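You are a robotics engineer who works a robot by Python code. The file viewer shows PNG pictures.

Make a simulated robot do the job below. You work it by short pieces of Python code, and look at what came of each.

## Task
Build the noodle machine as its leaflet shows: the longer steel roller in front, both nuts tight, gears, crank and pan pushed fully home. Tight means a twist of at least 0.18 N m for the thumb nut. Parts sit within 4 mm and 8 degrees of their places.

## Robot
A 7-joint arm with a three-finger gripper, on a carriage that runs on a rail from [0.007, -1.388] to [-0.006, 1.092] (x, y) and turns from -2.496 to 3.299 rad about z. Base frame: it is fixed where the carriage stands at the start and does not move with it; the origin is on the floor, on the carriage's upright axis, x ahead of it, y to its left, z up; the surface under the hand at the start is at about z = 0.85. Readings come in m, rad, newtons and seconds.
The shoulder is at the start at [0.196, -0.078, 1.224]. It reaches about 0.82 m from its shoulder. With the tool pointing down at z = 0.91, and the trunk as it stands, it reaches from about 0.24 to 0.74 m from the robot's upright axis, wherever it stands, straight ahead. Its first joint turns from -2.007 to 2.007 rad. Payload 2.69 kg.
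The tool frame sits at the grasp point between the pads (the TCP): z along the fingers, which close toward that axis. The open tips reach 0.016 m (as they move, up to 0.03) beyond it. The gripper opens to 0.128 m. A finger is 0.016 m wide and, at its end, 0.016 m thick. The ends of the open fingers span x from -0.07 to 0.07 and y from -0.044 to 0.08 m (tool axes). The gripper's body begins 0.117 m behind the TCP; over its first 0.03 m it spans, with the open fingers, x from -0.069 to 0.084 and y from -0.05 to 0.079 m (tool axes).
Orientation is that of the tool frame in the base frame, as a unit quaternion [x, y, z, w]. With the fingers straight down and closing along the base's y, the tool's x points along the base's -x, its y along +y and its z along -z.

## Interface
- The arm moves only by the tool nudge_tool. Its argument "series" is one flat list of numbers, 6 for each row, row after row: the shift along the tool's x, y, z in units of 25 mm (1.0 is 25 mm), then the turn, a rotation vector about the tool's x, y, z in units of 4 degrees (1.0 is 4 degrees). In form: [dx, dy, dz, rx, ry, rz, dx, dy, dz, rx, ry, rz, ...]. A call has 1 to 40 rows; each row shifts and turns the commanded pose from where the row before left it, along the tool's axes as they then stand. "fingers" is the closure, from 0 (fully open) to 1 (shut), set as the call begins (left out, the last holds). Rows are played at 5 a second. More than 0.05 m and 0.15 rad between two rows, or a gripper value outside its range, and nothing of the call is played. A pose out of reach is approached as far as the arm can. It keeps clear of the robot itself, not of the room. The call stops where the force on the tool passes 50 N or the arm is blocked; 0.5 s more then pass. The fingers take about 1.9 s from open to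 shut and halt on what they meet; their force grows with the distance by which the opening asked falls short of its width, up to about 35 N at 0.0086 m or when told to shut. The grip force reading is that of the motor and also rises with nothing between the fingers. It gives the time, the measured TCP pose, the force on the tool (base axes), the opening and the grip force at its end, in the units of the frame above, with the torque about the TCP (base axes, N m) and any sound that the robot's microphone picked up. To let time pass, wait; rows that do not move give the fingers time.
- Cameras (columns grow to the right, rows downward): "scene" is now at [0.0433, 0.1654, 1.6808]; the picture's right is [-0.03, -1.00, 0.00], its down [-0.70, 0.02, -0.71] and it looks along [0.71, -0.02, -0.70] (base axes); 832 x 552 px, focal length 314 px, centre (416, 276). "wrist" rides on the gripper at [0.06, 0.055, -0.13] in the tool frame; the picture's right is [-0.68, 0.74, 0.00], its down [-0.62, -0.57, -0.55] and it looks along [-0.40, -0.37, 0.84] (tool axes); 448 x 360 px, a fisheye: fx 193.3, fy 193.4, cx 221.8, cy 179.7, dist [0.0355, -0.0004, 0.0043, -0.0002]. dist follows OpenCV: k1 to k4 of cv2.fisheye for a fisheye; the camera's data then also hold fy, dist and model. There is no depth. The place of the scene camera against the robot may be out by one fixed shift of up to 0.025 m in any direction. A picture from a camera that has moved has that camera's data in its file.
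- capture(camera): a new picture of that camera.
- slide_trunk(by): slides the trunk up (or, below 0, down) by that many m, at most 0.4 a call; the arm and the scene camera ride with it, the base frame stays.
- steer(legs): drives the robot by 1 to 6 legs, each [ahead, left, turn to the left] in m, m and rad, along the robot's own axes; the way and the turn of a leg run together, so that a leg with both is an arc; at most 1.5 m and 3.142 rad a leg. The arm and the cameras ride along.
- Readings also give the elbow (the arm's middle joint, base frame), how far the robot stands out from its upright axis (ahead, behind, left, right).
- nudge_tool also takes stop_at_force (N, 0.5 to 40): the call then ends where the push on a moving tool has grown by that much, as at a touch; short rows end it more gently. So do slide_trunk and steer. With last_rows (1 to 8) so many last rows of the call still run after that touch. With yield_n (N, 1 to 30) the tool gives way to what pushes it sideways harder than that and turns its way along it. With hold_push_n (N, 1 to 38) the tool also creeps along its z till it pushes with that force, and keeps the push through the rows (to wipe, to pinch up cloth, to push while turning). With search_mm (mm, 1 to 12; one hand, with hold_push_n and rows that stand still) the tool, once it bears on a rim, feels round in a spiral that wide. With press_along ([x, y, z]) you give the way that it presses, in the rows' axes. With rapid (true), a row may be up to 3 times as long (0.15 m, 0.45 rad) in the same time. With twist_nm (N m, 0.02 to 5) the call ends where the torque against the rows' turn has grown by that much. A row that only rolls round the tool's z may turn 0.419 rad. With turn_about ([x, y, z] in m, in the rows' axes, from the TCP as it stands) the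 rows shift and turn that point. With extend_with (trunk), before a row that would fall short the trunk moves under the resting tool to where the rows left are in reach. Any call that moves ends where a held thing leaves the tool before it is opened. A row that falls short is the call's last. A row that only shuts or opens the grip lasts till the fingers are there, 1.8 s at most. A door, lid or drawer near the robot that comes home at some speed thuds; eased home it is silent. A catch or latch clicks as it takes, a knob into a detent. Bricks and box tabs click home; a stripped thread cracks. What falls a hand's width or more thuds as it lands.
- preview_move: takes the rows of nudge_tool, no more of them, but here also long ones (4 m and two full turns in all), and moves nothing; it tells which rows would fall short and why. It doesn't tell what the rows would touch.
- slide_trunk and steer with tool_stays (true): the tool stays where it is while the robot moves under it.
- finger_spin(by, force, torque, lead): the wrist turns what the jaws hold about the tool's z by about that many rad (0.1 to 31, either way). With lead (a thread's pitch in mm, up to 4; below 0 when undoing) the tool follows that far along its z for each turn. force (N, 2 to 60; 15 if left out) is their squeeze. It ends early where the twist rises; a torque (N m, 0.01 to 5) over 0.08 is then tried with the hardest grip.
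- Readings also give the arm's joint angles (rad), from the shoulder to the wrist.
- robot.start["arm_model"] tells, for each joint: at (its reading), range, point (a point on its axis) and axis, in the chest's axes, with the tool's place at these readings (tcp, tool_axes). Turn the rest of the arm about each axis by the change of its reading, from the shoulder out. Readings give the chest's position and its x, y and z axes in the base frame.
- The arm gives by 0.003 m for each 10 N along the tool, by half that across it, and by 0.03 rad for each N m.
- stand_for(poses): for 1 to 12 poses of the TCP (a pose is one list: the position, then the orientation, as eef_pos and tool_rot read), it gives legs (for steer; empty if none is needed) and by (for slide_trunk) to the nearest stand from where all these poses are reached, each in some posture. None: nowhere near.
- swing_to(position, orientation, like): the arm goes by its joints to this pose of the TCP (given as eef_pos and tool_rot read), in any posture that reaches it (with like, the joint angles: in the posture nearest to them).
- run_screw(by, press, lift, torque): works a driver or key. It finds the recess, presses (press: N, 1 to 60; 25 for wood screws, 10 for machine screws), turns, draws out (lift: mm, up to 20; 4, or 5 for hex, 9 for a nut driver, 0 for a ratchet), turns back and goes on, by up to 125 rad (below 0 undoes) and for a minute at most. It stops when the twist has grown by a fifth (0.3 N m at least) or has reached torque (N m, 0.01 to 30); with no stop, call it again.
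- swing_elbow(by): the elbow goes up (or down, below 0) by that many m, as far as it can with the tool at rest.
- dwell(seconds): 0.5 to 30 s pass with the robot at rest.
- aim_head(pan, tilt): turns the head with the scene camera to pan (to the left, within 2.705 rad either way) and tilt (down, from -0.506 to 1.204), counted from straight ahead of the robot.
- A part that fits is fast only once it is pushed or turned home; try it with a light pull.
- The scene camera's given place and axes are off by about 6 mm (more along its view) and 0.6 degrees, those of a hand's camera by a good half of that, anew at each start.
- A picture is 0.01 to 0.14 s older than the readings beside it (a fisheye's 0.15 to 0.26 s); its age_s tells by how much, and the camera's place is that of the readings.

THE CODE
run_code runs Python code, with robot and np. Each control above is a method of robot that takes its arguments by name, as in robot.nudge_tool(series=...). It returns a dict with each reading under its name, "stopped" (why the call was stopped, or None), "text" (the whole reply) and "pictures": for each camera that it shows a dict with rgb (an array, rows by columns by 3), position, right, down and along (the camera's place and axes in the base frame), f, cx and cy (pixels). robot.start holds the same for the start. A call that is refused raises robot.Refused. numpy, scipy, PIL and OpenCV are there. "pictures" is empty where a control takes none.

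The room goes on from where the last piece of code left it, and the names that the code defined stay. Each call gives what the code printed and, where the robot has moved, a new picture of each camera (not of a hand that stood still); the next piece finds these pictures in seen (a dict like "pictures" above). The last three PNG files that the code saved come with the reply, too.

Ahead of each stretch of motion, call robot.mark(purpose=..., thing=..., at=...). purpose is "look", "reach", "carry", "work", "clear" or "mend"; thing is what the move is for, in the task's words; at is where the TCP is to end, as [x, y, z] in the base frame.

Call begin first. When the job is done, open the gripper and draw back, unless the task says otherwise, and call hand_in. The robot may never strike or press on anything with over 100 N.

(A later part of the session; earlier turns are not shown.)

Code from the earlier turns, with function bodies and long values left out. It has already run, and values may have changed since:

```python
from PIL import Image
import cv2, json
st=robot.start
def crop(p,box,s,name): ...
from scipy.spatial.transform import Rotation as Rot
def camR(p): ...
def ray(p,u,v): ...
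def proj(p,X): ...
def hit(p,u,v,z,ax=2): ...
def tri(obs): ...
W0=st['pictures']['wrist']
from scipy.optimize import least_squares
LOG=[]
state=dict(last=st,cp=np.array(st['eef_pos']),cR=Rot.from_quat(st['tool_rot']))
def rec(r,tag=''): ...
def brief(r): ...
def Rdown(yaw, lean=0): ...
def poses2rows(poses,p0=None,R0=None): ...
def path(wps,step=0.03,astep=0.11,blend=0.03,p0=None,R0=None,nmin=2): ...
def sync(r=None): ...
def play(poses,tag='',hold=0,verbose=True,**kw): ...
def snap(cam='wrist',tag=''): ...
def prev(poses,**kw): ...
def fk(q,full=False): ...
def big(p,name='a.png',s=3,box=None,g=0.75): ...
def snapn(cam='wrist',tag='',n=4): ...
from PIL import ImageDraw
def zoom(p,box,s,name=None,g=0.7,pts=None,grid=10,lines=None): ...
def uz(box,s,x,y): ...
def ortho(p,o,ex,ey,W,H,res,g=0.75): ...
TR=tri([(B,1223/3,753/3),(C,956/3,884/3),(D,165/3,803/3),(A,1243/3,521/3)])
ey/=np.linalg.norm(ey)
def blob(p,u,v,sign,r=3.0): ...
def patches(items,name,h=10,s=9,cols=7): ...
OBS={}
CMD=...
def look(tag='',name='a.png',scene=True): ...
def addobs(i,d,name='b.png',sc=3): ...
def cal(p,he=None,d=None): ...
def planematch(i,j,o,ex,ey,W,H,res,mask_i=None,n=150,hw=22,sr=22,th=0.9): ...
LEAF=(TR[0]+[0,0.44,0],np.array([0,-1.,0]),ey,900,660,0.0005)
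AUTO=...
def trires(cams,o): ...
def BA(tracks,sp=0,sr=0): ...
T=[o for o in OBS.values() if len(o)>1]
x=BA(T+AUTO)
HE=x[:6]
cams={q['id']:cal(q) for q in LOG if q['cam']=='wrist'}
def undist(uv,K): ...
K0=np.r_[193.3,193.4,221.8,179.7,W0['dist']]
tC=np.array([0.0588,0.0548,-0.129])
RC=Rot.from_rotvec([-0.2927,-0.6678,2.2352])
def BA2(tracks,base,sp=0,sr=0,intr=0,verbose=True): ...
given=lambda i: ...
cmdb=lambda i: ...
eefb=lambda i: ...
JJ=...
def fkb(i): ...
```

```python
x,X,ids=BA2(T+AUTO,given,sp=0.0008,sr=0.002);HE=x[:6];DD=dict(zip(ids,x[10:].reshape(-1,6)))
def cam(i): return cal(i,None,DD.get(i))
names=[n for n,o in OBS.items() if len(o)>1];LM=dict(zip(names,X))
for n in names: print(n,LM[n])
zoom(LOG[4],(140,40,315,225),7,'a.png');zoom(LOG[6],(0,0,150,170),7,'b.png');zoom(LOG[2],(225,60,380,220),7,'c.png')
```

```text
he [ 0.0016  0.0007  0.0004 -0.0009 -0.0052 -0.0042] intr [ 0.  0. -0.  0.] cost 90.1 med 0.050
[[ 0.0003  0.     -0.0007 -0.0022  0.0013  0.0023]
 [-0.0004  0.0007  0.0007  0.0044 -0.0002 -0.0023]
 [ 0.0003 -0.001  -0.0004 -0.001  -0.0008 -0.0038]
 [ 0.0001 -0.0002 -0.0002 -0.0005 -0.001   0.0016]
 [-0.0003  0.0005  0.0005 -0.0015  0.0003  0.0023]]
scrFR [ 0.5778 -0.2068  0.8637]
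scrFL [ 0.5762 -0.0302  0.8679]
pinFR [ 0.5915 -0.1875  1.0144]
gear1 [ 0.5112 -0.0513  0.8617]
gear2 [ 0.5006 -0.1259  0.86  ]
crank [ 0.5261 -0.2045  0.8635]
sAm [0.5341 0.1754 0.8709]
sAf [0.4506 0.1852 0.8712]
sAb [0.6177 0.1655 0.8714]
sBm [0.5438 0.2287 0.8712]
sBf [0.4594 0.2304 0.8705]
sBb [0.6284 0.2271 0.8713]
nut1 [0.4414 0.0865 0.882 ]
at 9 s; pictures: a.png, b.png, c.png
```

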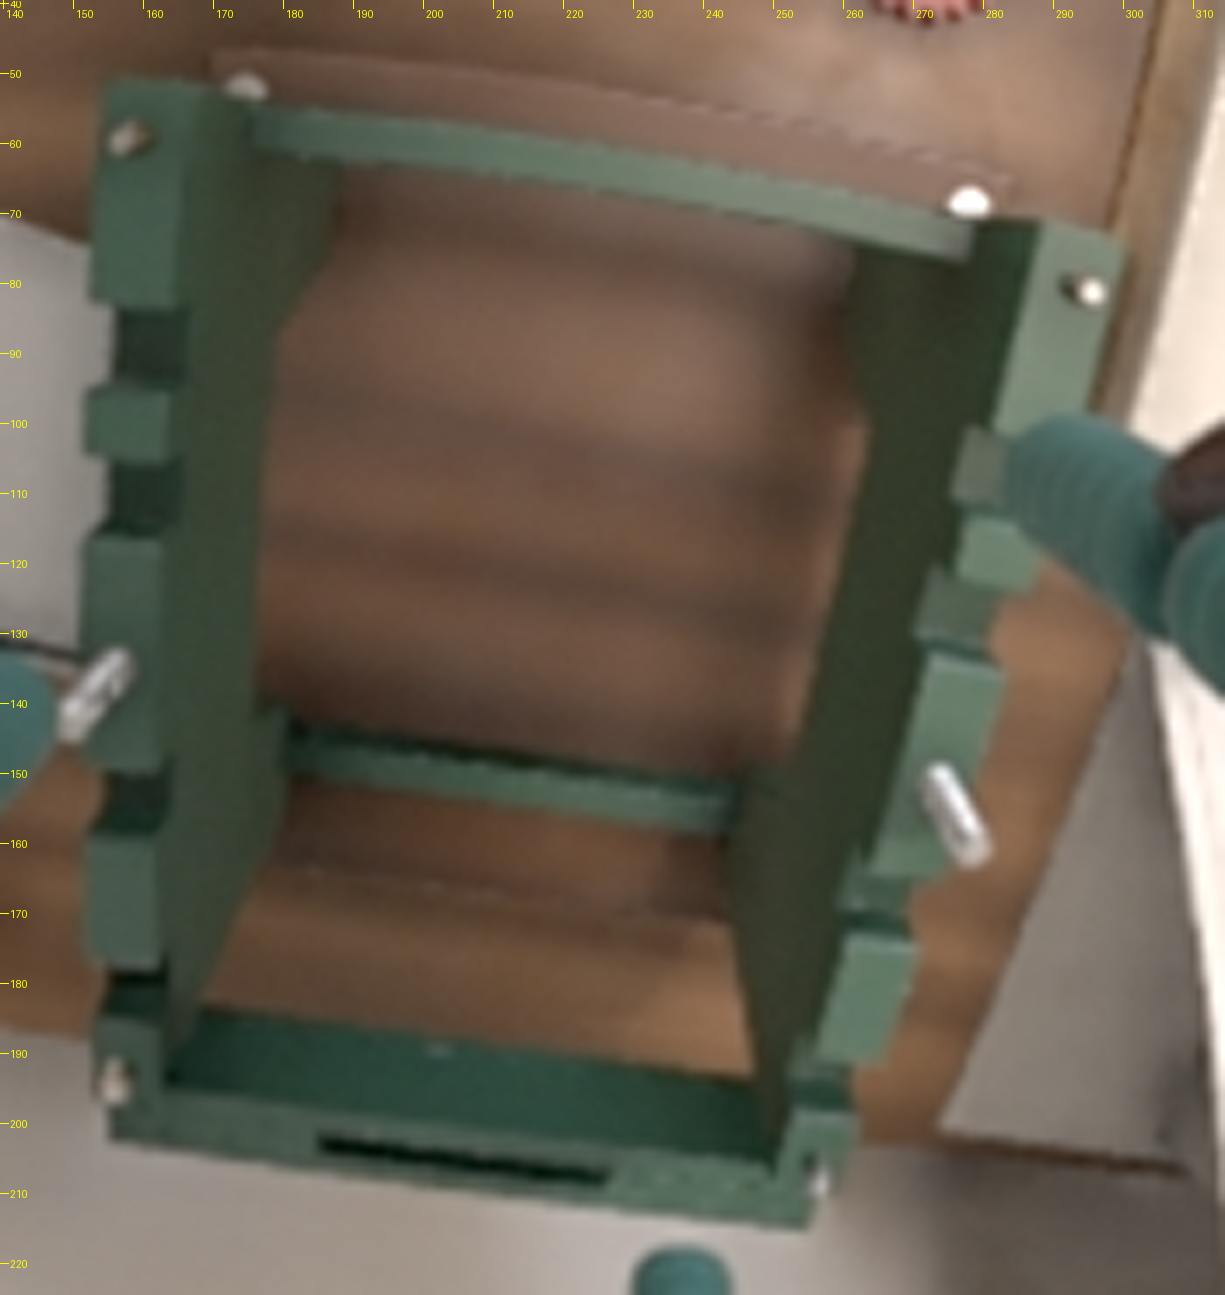

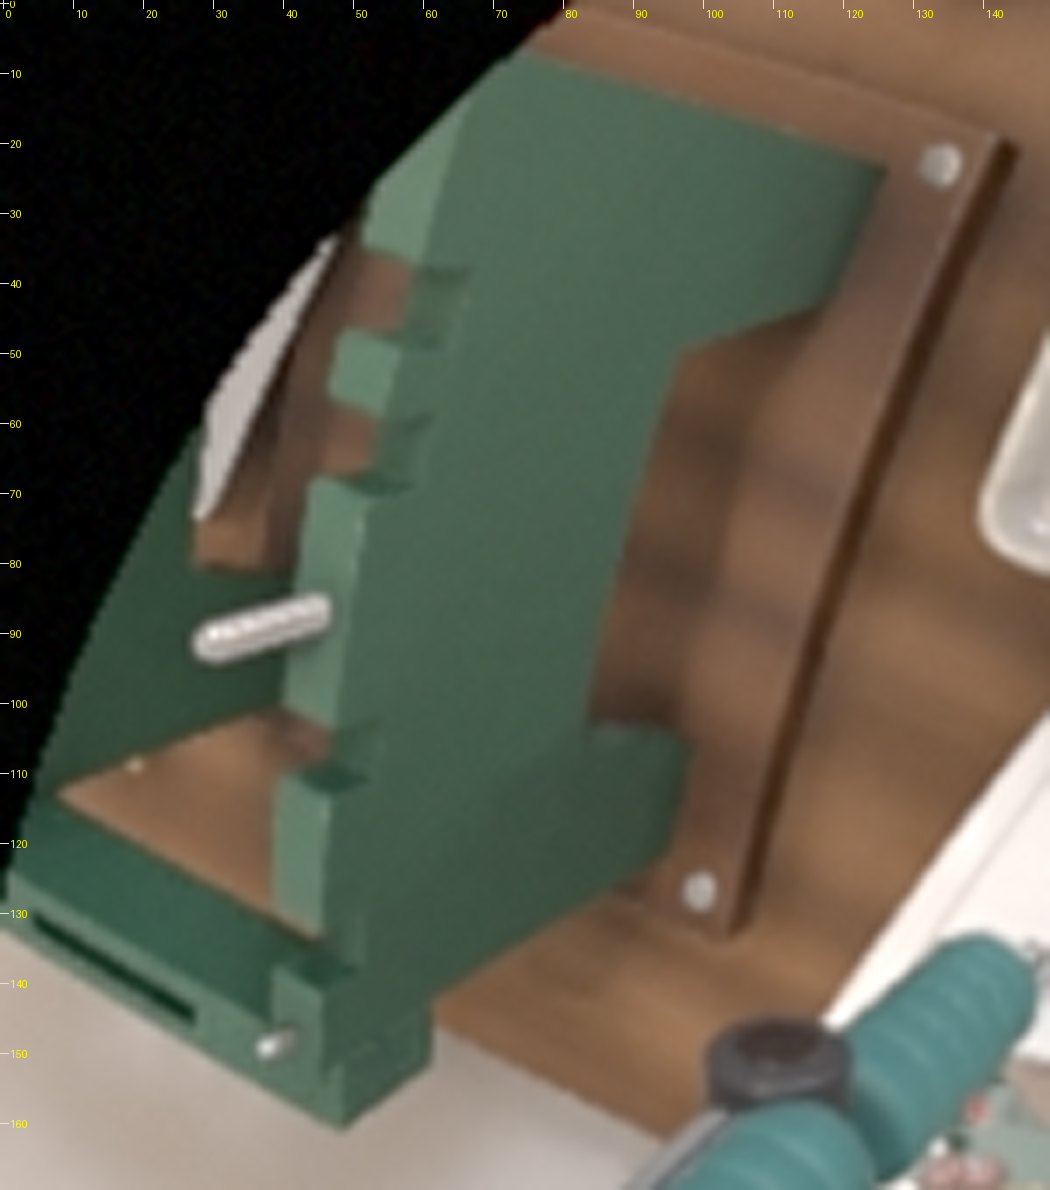

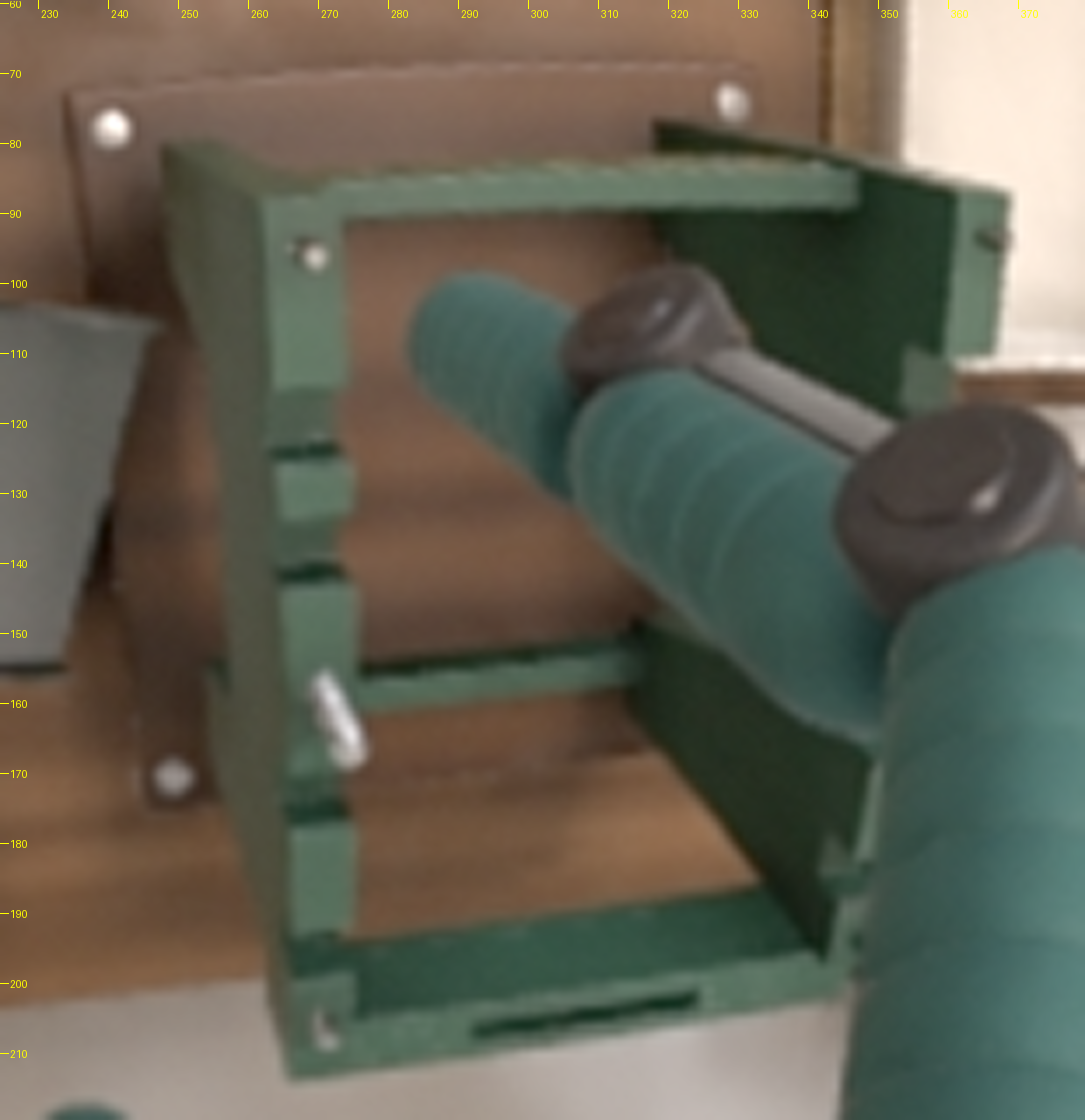

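```python
z4=lambda x,y:uz((140,40),7,x,y);z6=lambda x,y:uz((0,0),7,x,y);z2=lambda x,y:uz((225,60),7,x,y)
OBS.update(
 cFRo={4:z4(104,83),2:z2(263,201)},
 cFLo={4:z4(1128,237),2:z2(1010,193)},
 cFLi={4:z4(1040,221),2:z2(957,193)},
 cBR={4:z4(109,1138),2:z2(288,1081),1:(300,195.3)},
 cBL={4:z4(809,1230),6:z6(342,1132)},
 s1Ro={4:z4(89,302),2:z2(271,391)},
 s1Ri={4:z4(173,309),2:z2(349,386)},
 s1Li={4:z4(993,431),2:z2(946,358),6:z6(358,247)},
 s1Lo={2:z2(996,352),6:z6(422,268)},
 s2Ro={4:z4(83,533),2:z2(279,587)},
 s2Lo={4:z4(1005,674),6:z6(367,496)},
 s2Li={4:z4(929,655),6:z6(310,475)},
 s3Lo={4:z4(917,941),6:z6(333,795)},
 s3Li={4:z4(847,929),6:z6(278,770)},
 s4Lo={4:z4(883,1066),6:z6(322,939)},
 s4Li={4:z4(818,1059),6:z6(271,913)},
 s4Ro={4:z4(87,961),2:z2(288,937)},
 s4Ri={4:z4(157,970),2:z2(355,930)},
 slotL={4:z4(607,1178),2:z2(698,998),6:z6(195,1019)},
 slotR={4:z4(319,1142),2:z2(473,1031),6:z6(35,916)},
 pinBL={4:z4(820,1187),6:z6(266,1048)},
 pinBR={4:z4(111,1090),2:z2(329,1040)},
 studL={4:z4(972,851),6:z6(207,643)},
 studR={4:z4(75,722),2:z2(351,753),1:(281.8,172)},
)
OBS['pinFL'][2]=z2(1004,240)
def runBA():
    global HE,DD,LM
    names=[n for n,o in OBS.items() if len(o)>1]
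    x,X,ids=BA2([OBS[n] for n in names]+AUTO,given,sp=0.0008,sr=0.002);HE=x[:6];DD=dict(zip(ids,x[10:].reshape(-1,6)));LM=dict(zip(names,X))
    for n in names: print(n,LM[n],np.round(np.concatenate([proj(cam(i),LM[n])-uv for i,uv in OBS[n].items()]),1))
runBA()
def top(p,z,x0,x1,y0,y1,res=0.00025,name=None,lines=None,g=0.7):
    # up = +x, right = -y
    W=int((y1-y0)/res);H=int((x1-x0)/res);im=Image.fromarray(ortho(p,(x1,y1,z),(0,-1,0),(-1,0,0),W,H,res,g));d=ImageDraw.Draw(im)
    for y in np.arange(np.ceil(y0*100),y1*100): u=(y1-y/100)/res;d.line([u,0,u,8],fill='yellow');d.text((u+2,8),'%d'%round(y*10),fill='yellow')
    for x in np.arange(np.ceil(x0*100),x1*100): v=(x1-x/100)/res;d.line([0,v,8,v],fill='yellow');d.text((10,v-5),'%d'%round(x*10),fill='yellow')
    for L in (lines or []): d.line([((y1-q[1])/res,(x1-q[0])/res) for q in L],fill='magenta')
    if name: im.save(name)
    return im
zt=np.mean([LM[n][2] for n in LM if n[0] in 'cs' and (n[1].isdigit() or n[1] in 'FB') and LM[n][2]>0.95]);print(zt)
top(cam(4),zt,0.57,0.80,-0.21,-0.03,0.0002,'a.png')
zoom(LOG[8],(120,20,300,205),7,'b.png');zoom(LOG[6],(275,35,405,180),8,'c.png')
```

```text
he [ 0.0019  0.0013  0.0008  0.001  -0.005  -0.0044] intr [ 0. -0. -0.  0.] cost 116.8 med 0.051
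[[ 0.0003 -0.     -0.0008 -0.0026  0.001   0.0029]
 [-0.0002  0.0006  0.0003  0.0057  0.0005 -0.0026]
 [ 0.0001 -0.0011  0.0001 -0.0022 -0.0012 -0.0042]
 [ 0.0003 -0.0001 -0.0001 -0.0007 -0.0008  0.0017]
 [-0.0004  0.0006  0.0005 -0.0014  0.0004  0.0023]]
scrFR [ 0.5776 -0.2062  0.8658] [ 0.1  0.  -0.1 -0.1]
scrFL [ 0.5762 -0.0298  0.8683] [-0.2  0.2  0.2  0.1  0.1 -0.1]
pinFR [ 0.5916 -0.1872  1.0153] [ 0.2  0.  -0.1  0.   0.  -0.1]
pinFL [ 0.5905 -0.046   1.0109] [-0.   0.   0.  -0.1]
gear1 [ 0.5114 -0.0515  0.8635] [-0.  -0.   0.  -0.1 -0.   0.1]
gear2 [ 0.5008 -0.1259  0.8621] [ 0.2  0.1 -0.2 -0.1  0.1 -0. ]
crank [ 0.5264 -0.204   0.8665] [-0.1  0.   0.1 -0.1]
sAm [0.5341 0.1757 0.8706] [-0.1 -0.1 -0.   0.1  0.  -0.  -0.  -0. ]
sAf [0.4503 0.1856 0.8709] [ 0.1 -0.1 -0.1  0. ]
sAb [0.6177 0.1659 0.8711] [ 0.1  0.   0.  -0.  -0.   0. ]
sBm [0.5437 0.2291 0.8709] [ 0.3  0.1 -0.   0.1 -0.   0.   0.1 -0.2]
sBf [0.4592 0.2308 0.8703] [-0.   0.1 -0.   0.1  0.1 -0.1]
sBb [0.6285 0.2275 0.8708] [ 0.  -0.1 -0.   0.1]
nut1 [0.4415 0.0863 0.8827] [-0.1  0.   0.   0. ]
cFRo [ 0.583  -0.1938  1.0064] [ 0.1 -0.3 -0.1  0.3]
cFLo [ 0.5811 -0.0413  1.0065] [-0.3  0.4  0.3 -0.6]
cFLi [ 0.5823 -0.0554  1.0068] [-0.1  0.1  0.1 -0.2]
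cBR [ 0.7868 -0.1929  0.9992] [ 0.1  0.1  0.1 -0.2 -0.3  0.2]
cBL [ 0.7847 -0.0403  1.0005] [ 0.  -0.1 -0.   0.1]
s1Ro [ 0.6169 -0.1943  1.0046] [ 0.  -0.1 -0.   0.1]
s1Ri [ 0.6169 -0.1803  1.0057] [ 0.1 -0.1 -0.   0.1]
s1Li [ 0.6153 -0.0548  1.0078] [-0.1  0.1  0.2  0.1  0.1 -0.2]
s1Lo [ 0.6152 -0.0409  1.0065] [ 0.   0.6  0.2 -0.5]
s2Ro [ 0.6551 -0.1942  1.0033] [-0.1  0.1  0.  -0.2]
s2Lo [ 0.6533 -0.0414  1.007 ] [ 0.1 -0.4 -0.2  0.5]
s2Li [ 0.653  -0.0551  1.0076] [ 0.  -0.1 -0.   0.1]
s3Lo [ 0.7069 -0.0411  1.0057] [ 0.  -0.1 -0.1  0.1]
s3Li [ 0.7064 -0.055   1.0067] [ 0.   0.1  0.  -0.1]
s4Lo [ 0.7347 -0.0399  1.0074] [ 0.   0.2  0.1 -0.2]
s4Li [ 0.7343 -0.0533  1.0084] [ 0.   0.1  0.1 -0.2]
s4Ro [ 0.7381 -0.1941  1.0041] [-0.   0.   0.  -0.1]
s4Ri [ 0.7364 -0.1794  1.0064] [-0.1  0.1  0.  -0.2]
slotL [ 0.777  -0.0864  1.0006] [ 0.   0.1 -0.  -0.   0.  -0.1]
slotR [ 0.7772 -0.147   1.0003] [ 0.  -0.3  0.  -0.  -0.2  0.5]
pinBL [ 0.7587 -0.0472  1.016 ] [ 0.  -0.2 -0.1  0.3]
pinBR [ 0.7596 -0.1867  1.0154] [-0.1  0.1  0.  -0.2]
studL [ 0.6746 -0.0476  1.0328] [ 0.  -0.3 -0.1  0.4]
studR [ 0.6775 -0.1866  1.0292] [-0.3  0.3 -0.  -0.3  0.3 -0.3]
1.0055812042164751
at 9 s; pictures: a.png, b.png, c.png
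```

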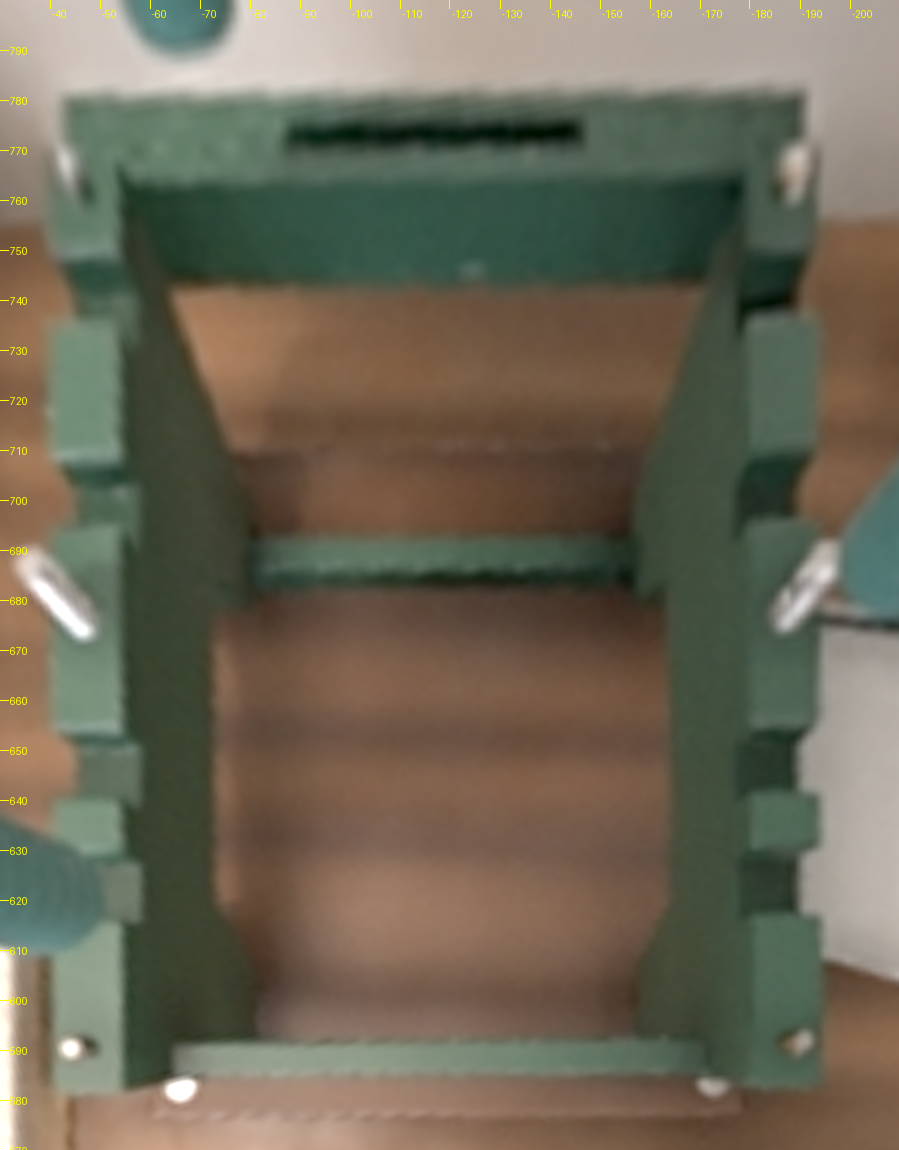

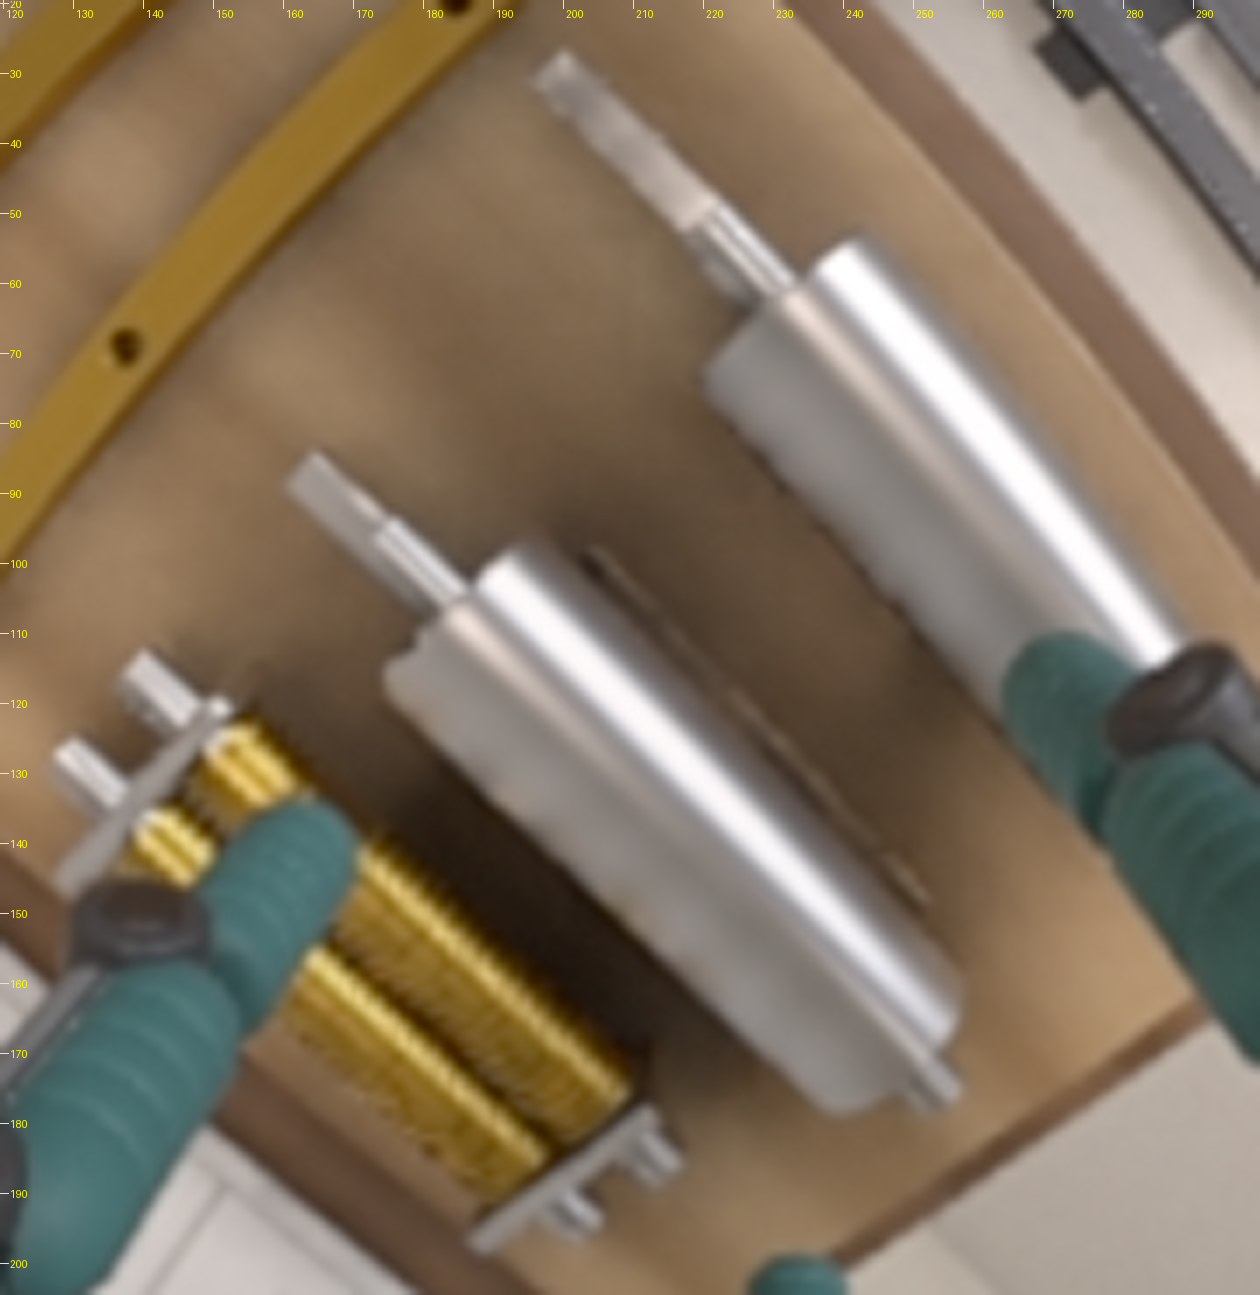

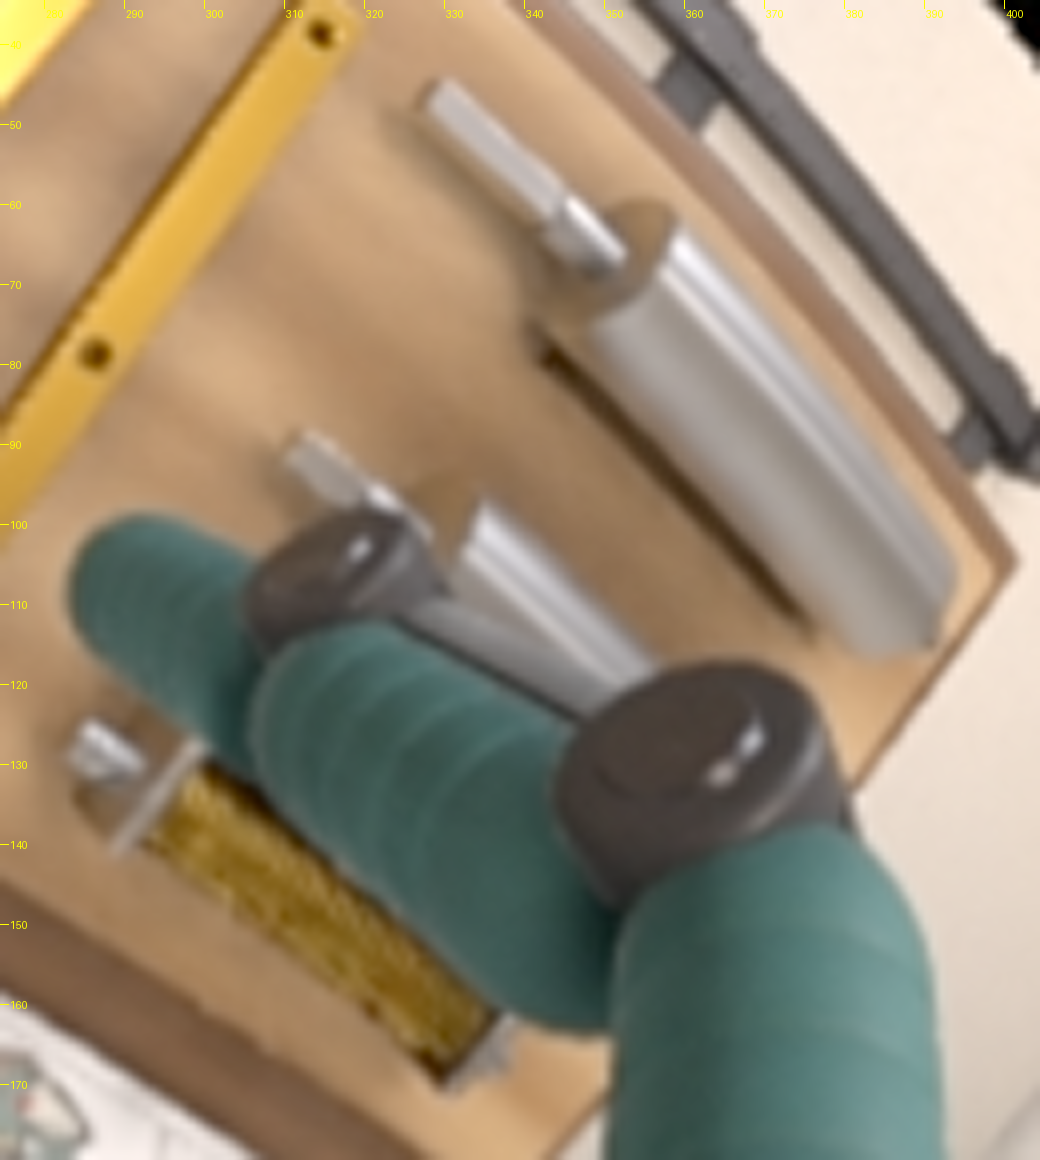

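```python
c6,c8=cam(6),cam(8)
for a,b in [((199.8,26.5),(329.8,44)),((195.3,31.5),(326.8,47)),((164.5,83.7),(312.5,88.2)),((160.2,88.7),(309.7,91.2)),((150.5,119.5),(299,127.3)),((128.5,146),(289,140.5))]:
    print(tri([(c8,*a),(c6,*b)]))
top(c8,0.882,0.40,0.64,0.24,0.48,0.0002,'a.png')
zoom(LOG[9],(285,265,385,375),10,'b.png');zoom(LOG[0],(535,150,675,305),7,'c.png')
```

```text
(array([0.4533, 0.2527, 0.8821]), [array([ 0.1, -0.3]), array([-0. ,  0.2])])
(array([0.4604, 0.2525, 0.8796]), [array([ 0.2, -0.8]), array([-0.1,  0.5])])
(array([0.531 , 0.2711, 0.8813]), [array([ 0., -0.]), array([0., 0.])])
(array([0.5386, 0.2707, 0.8812]), [array([ 0.1, -0.8]), array([0. , 0.6])])
(array([0.5919, 0.2918, 0.8709]), [array([-1. ,  6.2]), array([-0.3, -4.9])])
(array([0.6265, 0.2879, 0.8907]), [array([ 0. , -0.4]), array([0.1, 0.3])])
at 9 s; pictures: a.png, b.png, c.png
```

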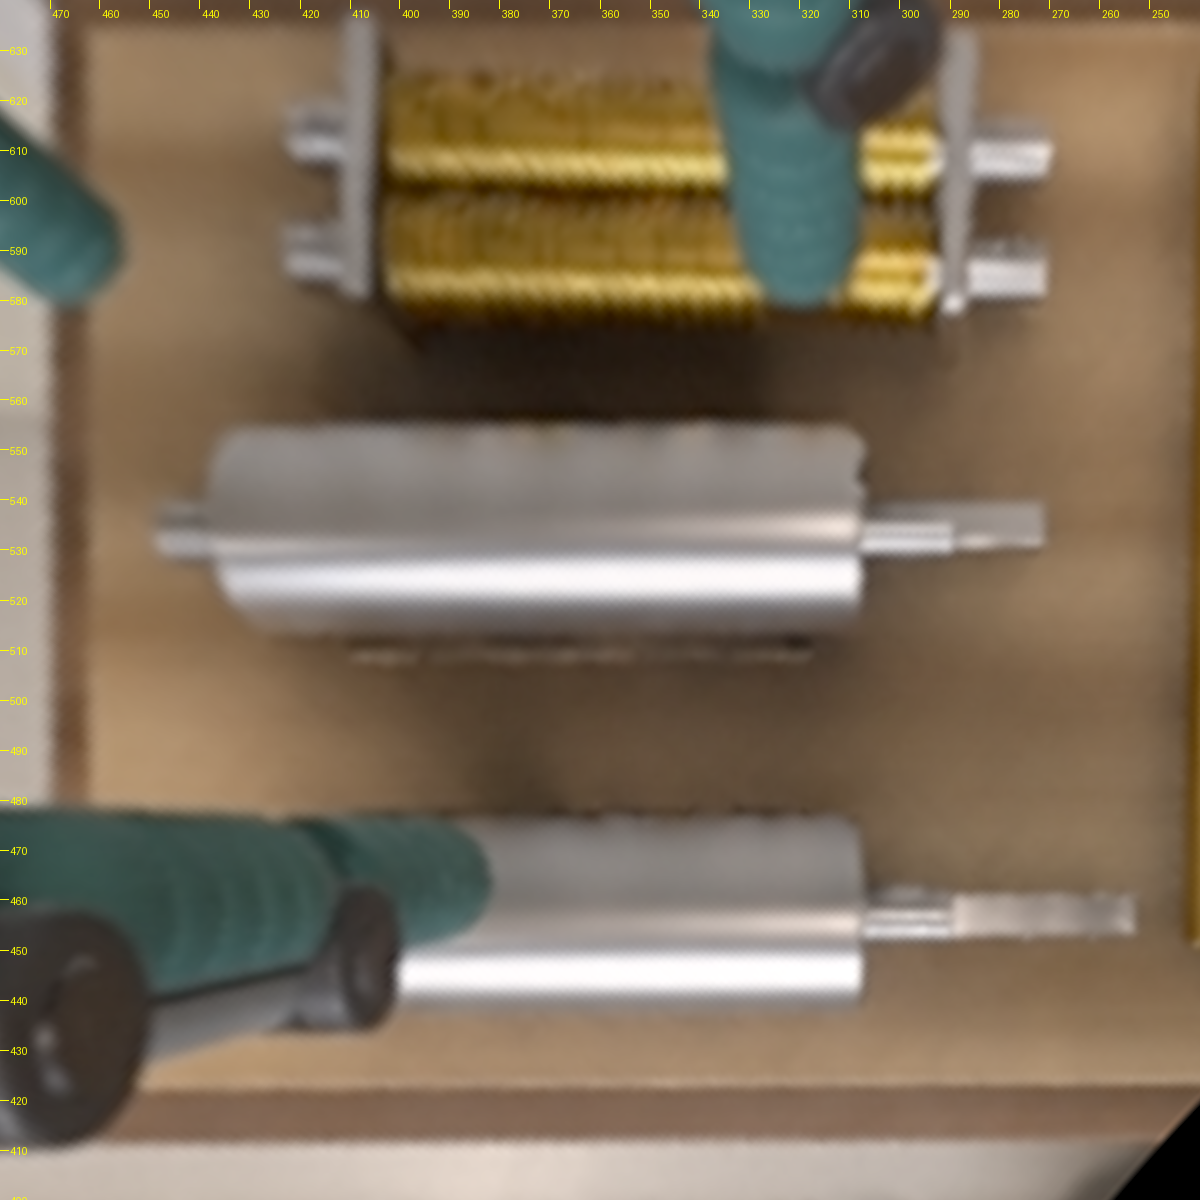

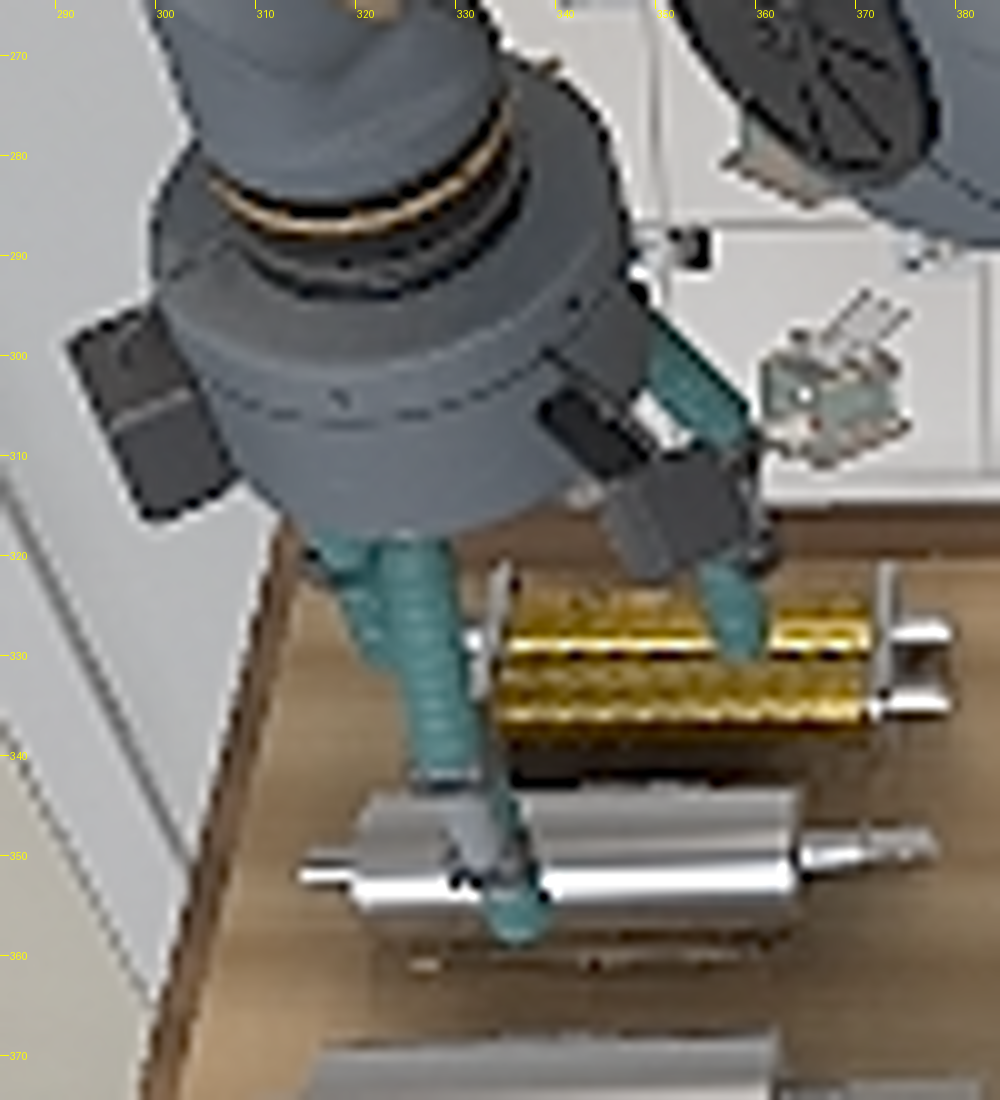

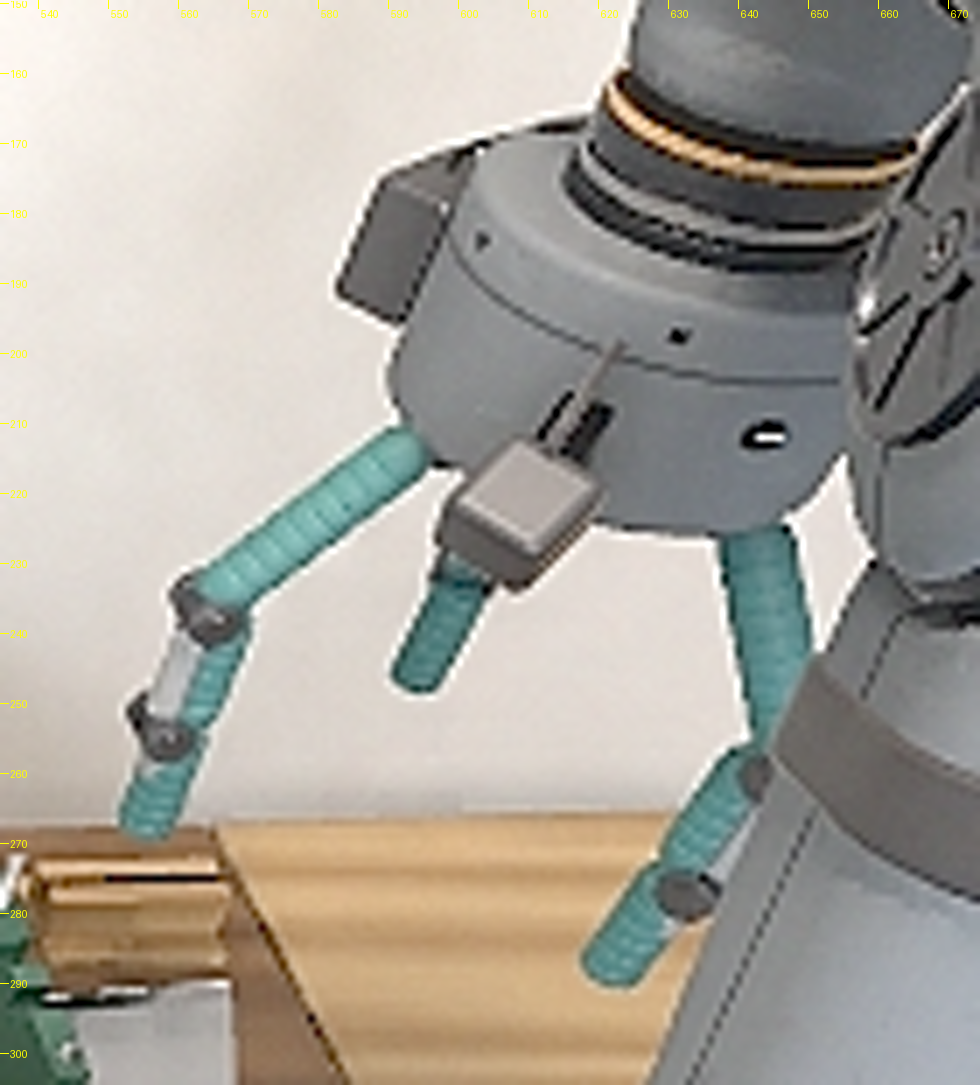

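```python
def unit(v): v=np.asarray(v,float);return v/np.linalg.norm(v)
def seg(a,b,n=10,trim=0.0): return np.asarray(a,float)+np.linspace(trim,1-trim,n)[:,None]*(np.asarray(b,float)-np.asarray(a,float))
def cylsil(a,b,r,C,n=10,trim=0.0):
    a=np.asarray(a,float);b=np.asarray(b,float);ax=unit(b-a);v=C-a;v=v-ax*(v@ax);d=np.linalg.norm(v);v/=d;w=np.cross(ax,v);c=r/d;s=np.sqrt(1-c*c)
    return [seg(a+r*(c*v+k*s*w),b+r*(c*v+k*s*w),n,trim) for k in(1,-1)]
def arc(c,ax,r,toward,a0=-180,a1=180,n=24):
    ax=unit(ax);v=np.asarray(toward,float);v=unit(v-ax*(v@ax));w=np.cross(ax,v);t=np.radians(np.linspace(a0,a1,n))[:,None]
    return np.asarray(c)+r*(np.cos(t)*v+np.sin(t)*w)
def sphsil(c,r,C,toward,a=80,n=12):
    v=C-c;d=np.linalg.norm(v);return arc(c+v/d*r*r/d,v,r*np.sqrt(1-r*r/d/d),toward,-a,a,n)
def findedges(p,curves,rng=2.5,mask=None,minG=2.0):
    img=cv2.GaussianBlur(np.asarray(p['rgb']).astype(np.float32),(0,0),0.5);U=[];N=[]
    for c in curves:
        u=proj(p,c);t=np.gradient(u,axis=0);t/=np.linalg.norm(t,axis=1,keepdims=True)+1e-9;U.append(u);N.append(np.stack([-t[:,1],t[:,0]],1))
    U=np.concatenate(U);N=np.concatenate(N);s=np.arange(-rng-.5,rng+.51,.125);M=(U[:,None]+s[None,:,None]*N[:,None]).astype(np.float32)
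    v=cv2.remap(img,M[...,0],M[...,1],cv2.INTER_CUBIC);g=np.linalg.norm(v[:,8:]-v[:,:-8],axis=2);s=s[4:-4]
    k=(g*np.exp(-.5*(s/(rng*1.2))**2)).argmax(1);gm=g[np.arange(len(k)),k]
    ww=np.clip(g-0.6*gm[:,None],0,None)*(np.abs(s[None]-s[k][:,None])<1.3);so=(ww*s).sum(1)/(ww.sum(1)+1e-9)
    ok=(k>0)&(k<len(s)-1)&(gm>minG)&(U[:,0]>3)&(U[:,1]>3)&(U[:,0]<img.shape[1]-4)&(U[:,1]<img.shape[0]-4)
    if p.get('model')=='fisheye': ok&=np.hypot(U[:,0]-222,U[:,1]-180)<220
    if mask is not None: ok&=~mask[np.clip(U[:,1].round().astype(int),0,img.shape[0]-1),np.clip(U[:,0].round().astype(int),0,img.shape[1]-1)]
    return U+so[:,None]*N,N,ok*np.clip(gm/8,0.3,1)
def efit(model,x0,sig,rngs=(3,2,1.5,1.5),masks=None,verbose=True):
    # model(x) -> list of (camera, curves)
    x0=np.array(x0,float);x=x0.copy();sig=np.array(sig,float)
    for rng in rngs:
        E_=[findedges(p,c,rng,None if masks is None else masks[k]) for k,(p,c) in enumerate(model(x))]
        def f(z):
            r=np.concatenate([((proj(p,np.concatenate(c))-e[0])*e[1]).sum(1) for (p,c),e in zip(model(x0+z*sig),E_)])/0.35
            return np.r_[np.sign(r)*np.sqrt(np.log1p(r*r))*np.concatenate([e[2] for e in E_]),z]
        s=least_squares(f,(x-x0)/sig,diff_step=None,max_nfev=30);x=x0+s.x*sig
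    if verbose: print('fit',np.round(x,5).tolist(),'sd',np.round(np.sqrt(np.diag(np.linalg.inv(s.jac.T@s.jac)))*sig,5).tolist(),'med px %.2f'%(np.median(np.abs(s.fun[np.abs(s.fun)>0]))*.35),'n',int(sum((e[2]>0).sum() for e in E_)))
    return x
def show(p,curves,name,s=None,pad=12,box=None,g=0.7):
    L=[proj(p,c) for c in curves];U=np.concatenate(L);H,W=np.asarray(p['rgb']).shape[:2]
    box=box or (max(0,int(U[:,0].min()-pad)),max(0,int(U[:,1].min()-pad)),min(W,int(U[:,0].max()+pad)),min(H,int(U[:,1].max()+pad)))
    s=s or max(2,min(14,int(1200/max(box[2]-box[0],box[3]-box[1]))));return zoom(p,box,s,name,lines=L,g=g)
FD=[np.array([np.cos(a),np.sin(a),0]) for a in np.radians([90,-30,210])]
def toolcam(p,he=None):
    if isinstance(p,(int,np.integer)): p=LOG[p]
    q=dict(p);q['position']=tC;q['right'],q['down'],q['along']=RC.as_matrix().T;return cal(q,he)
def fingers(c,w,zt,rf=0.008,L=0.012):
    out=[]
    for d in FD:
        s=d*(w/2+0.008)+[0,0,zt-rf];out+=cylsil(s-[0,0,L],s,rf,c['position'],6)+[sphsil(s,rf,c['position'],[0,0,1])]
    return out
def mdl(x):
    return [(toolcam(i,x[:6]),fingers(toolcam(i,x[:6]),w,z,x[8])) for i,w,z in [(2,.1282,x[6]),(6,.1282,x[6]),(8,.0925,x[7])]]
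xf=efit(mdl,np.r_[HE,0.016,0.025,0.008],[.003]*3+[.005]*3+[.0005,.005,.0005],rngs=(5,3,2,1.5))
m=mdl(xf);show(*m[0],'a.png');show(*m[2],'b.png')
def rollerc(c,ctr,R,Lsq,Lb=0.122,rb=0.02,Lj=0.018,sq=True):
    # axis = local y, square end toward -y
    f=lambda *v:np.asarray(ctr)+R.apply(v);C=c['position'];ax=R.apply([0,1,0]);h=Lb/2
    out=cylsil(f(0,-h,0),f(0,h,0),rb,C,30,.04)
    for k in(-1,1):
        e=f(0,k*h,0);out+=[arc(e,ax,rb,C-e,a,b,6) for a,b in((-70,-22),(22,70))]
    out+=cylsil(f(0,-h-Lj,0),f(0,-h,0),.0058,C,6,.15)
    if sq:
        y0=-h-Lj;y1=y0-Lsq;cs=[(.004,.004),(.004,-.004),(-.004,-.004),(-.004,.004)];Cl=R.inv().apply(C-ctr)
        an=[(Cl[0]*(z-Cl[2])-Cl[2]*(x-Cl[0]))/np.hypot(x-Cl[0],z-Cl[2]) for x,z in cs];a,b=cs[np.argmin(an)],cs[np.argmax(an)]
        out+=[seg(f(x,y0,z),f(x,y1,z),8,.12) for x,z in(a,b)]+[seg(f(a[0],y1,a[1]),f(b[0],y1,b[1]),4,.25)]
    return out
def fmask(i,zt=0.028,w=None,grow=0.0025):
    c=toolcam(i);w=LOG[i]['w'] if w is None else w;m=np.zeros((360,448),np.uint8)
    for d in FD:
        for z in np.arange(zt-.008,-0.125,-0.003):
            rr=np.interp(z,[-0.125,zt-.075],[0.03,w/2+0.008]);rad=(0.008 if z>zt-.024 else 0.012)+grow;s=d*(rr+(0.003 if z<=zt-.024 else 0))+[0,0,z]
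            cv2.fillPoly(m,[proj(c,sphsil(s,rad,c['position'],[0,0,1],180,20)).round().astype(np.int32)],1)
    return m>0
def mdl(x):
    return [(c,rollerc(c,x[:3],Rot.from_euler('z',x[3]),0.018,x[4],x[5])+rollerc(c,[x[6],x[7],x[2]],Rot.from_euler('z',x[8]),0.036,x[4],x[5])) for c in(c8,c6)]
xr=efit(mdl,[0.5345,0.3685,0.8775,0,0.122,0.02,0.4572,0.3685,0],[.003,.003,.003,.02,.003,.001,.003,.003,.02],masks=[fmask(8,.025),fmask(6,.016)])
show(*mdl(xr)[0],'c.png')
```

```text
fit [0.00059, 0.00516, -0.00074, 0.0054, -0.00709, -0.0065, 0.01608, 0.026, 0.00775] sd [0.00063, 0.00046, 0.00043, 0.00219, 0.00355, 0.00133, 0.00049, 0.00055, 3e-05] med px 0.14 n 214
fit [0.53495, 0.36878, 0.87859, 0.0043, 0.12104, 0.0197, 0.45667, 0.36846, 0.00296] sd [0.0001, 0.00015, 0.00025, 0.00136, 0.00025, 6e-05, 0.00011, 0.00018, 0.00136] med px 0.19 n 336
at 9 s; pictures: a.png, b.png, c.png
```

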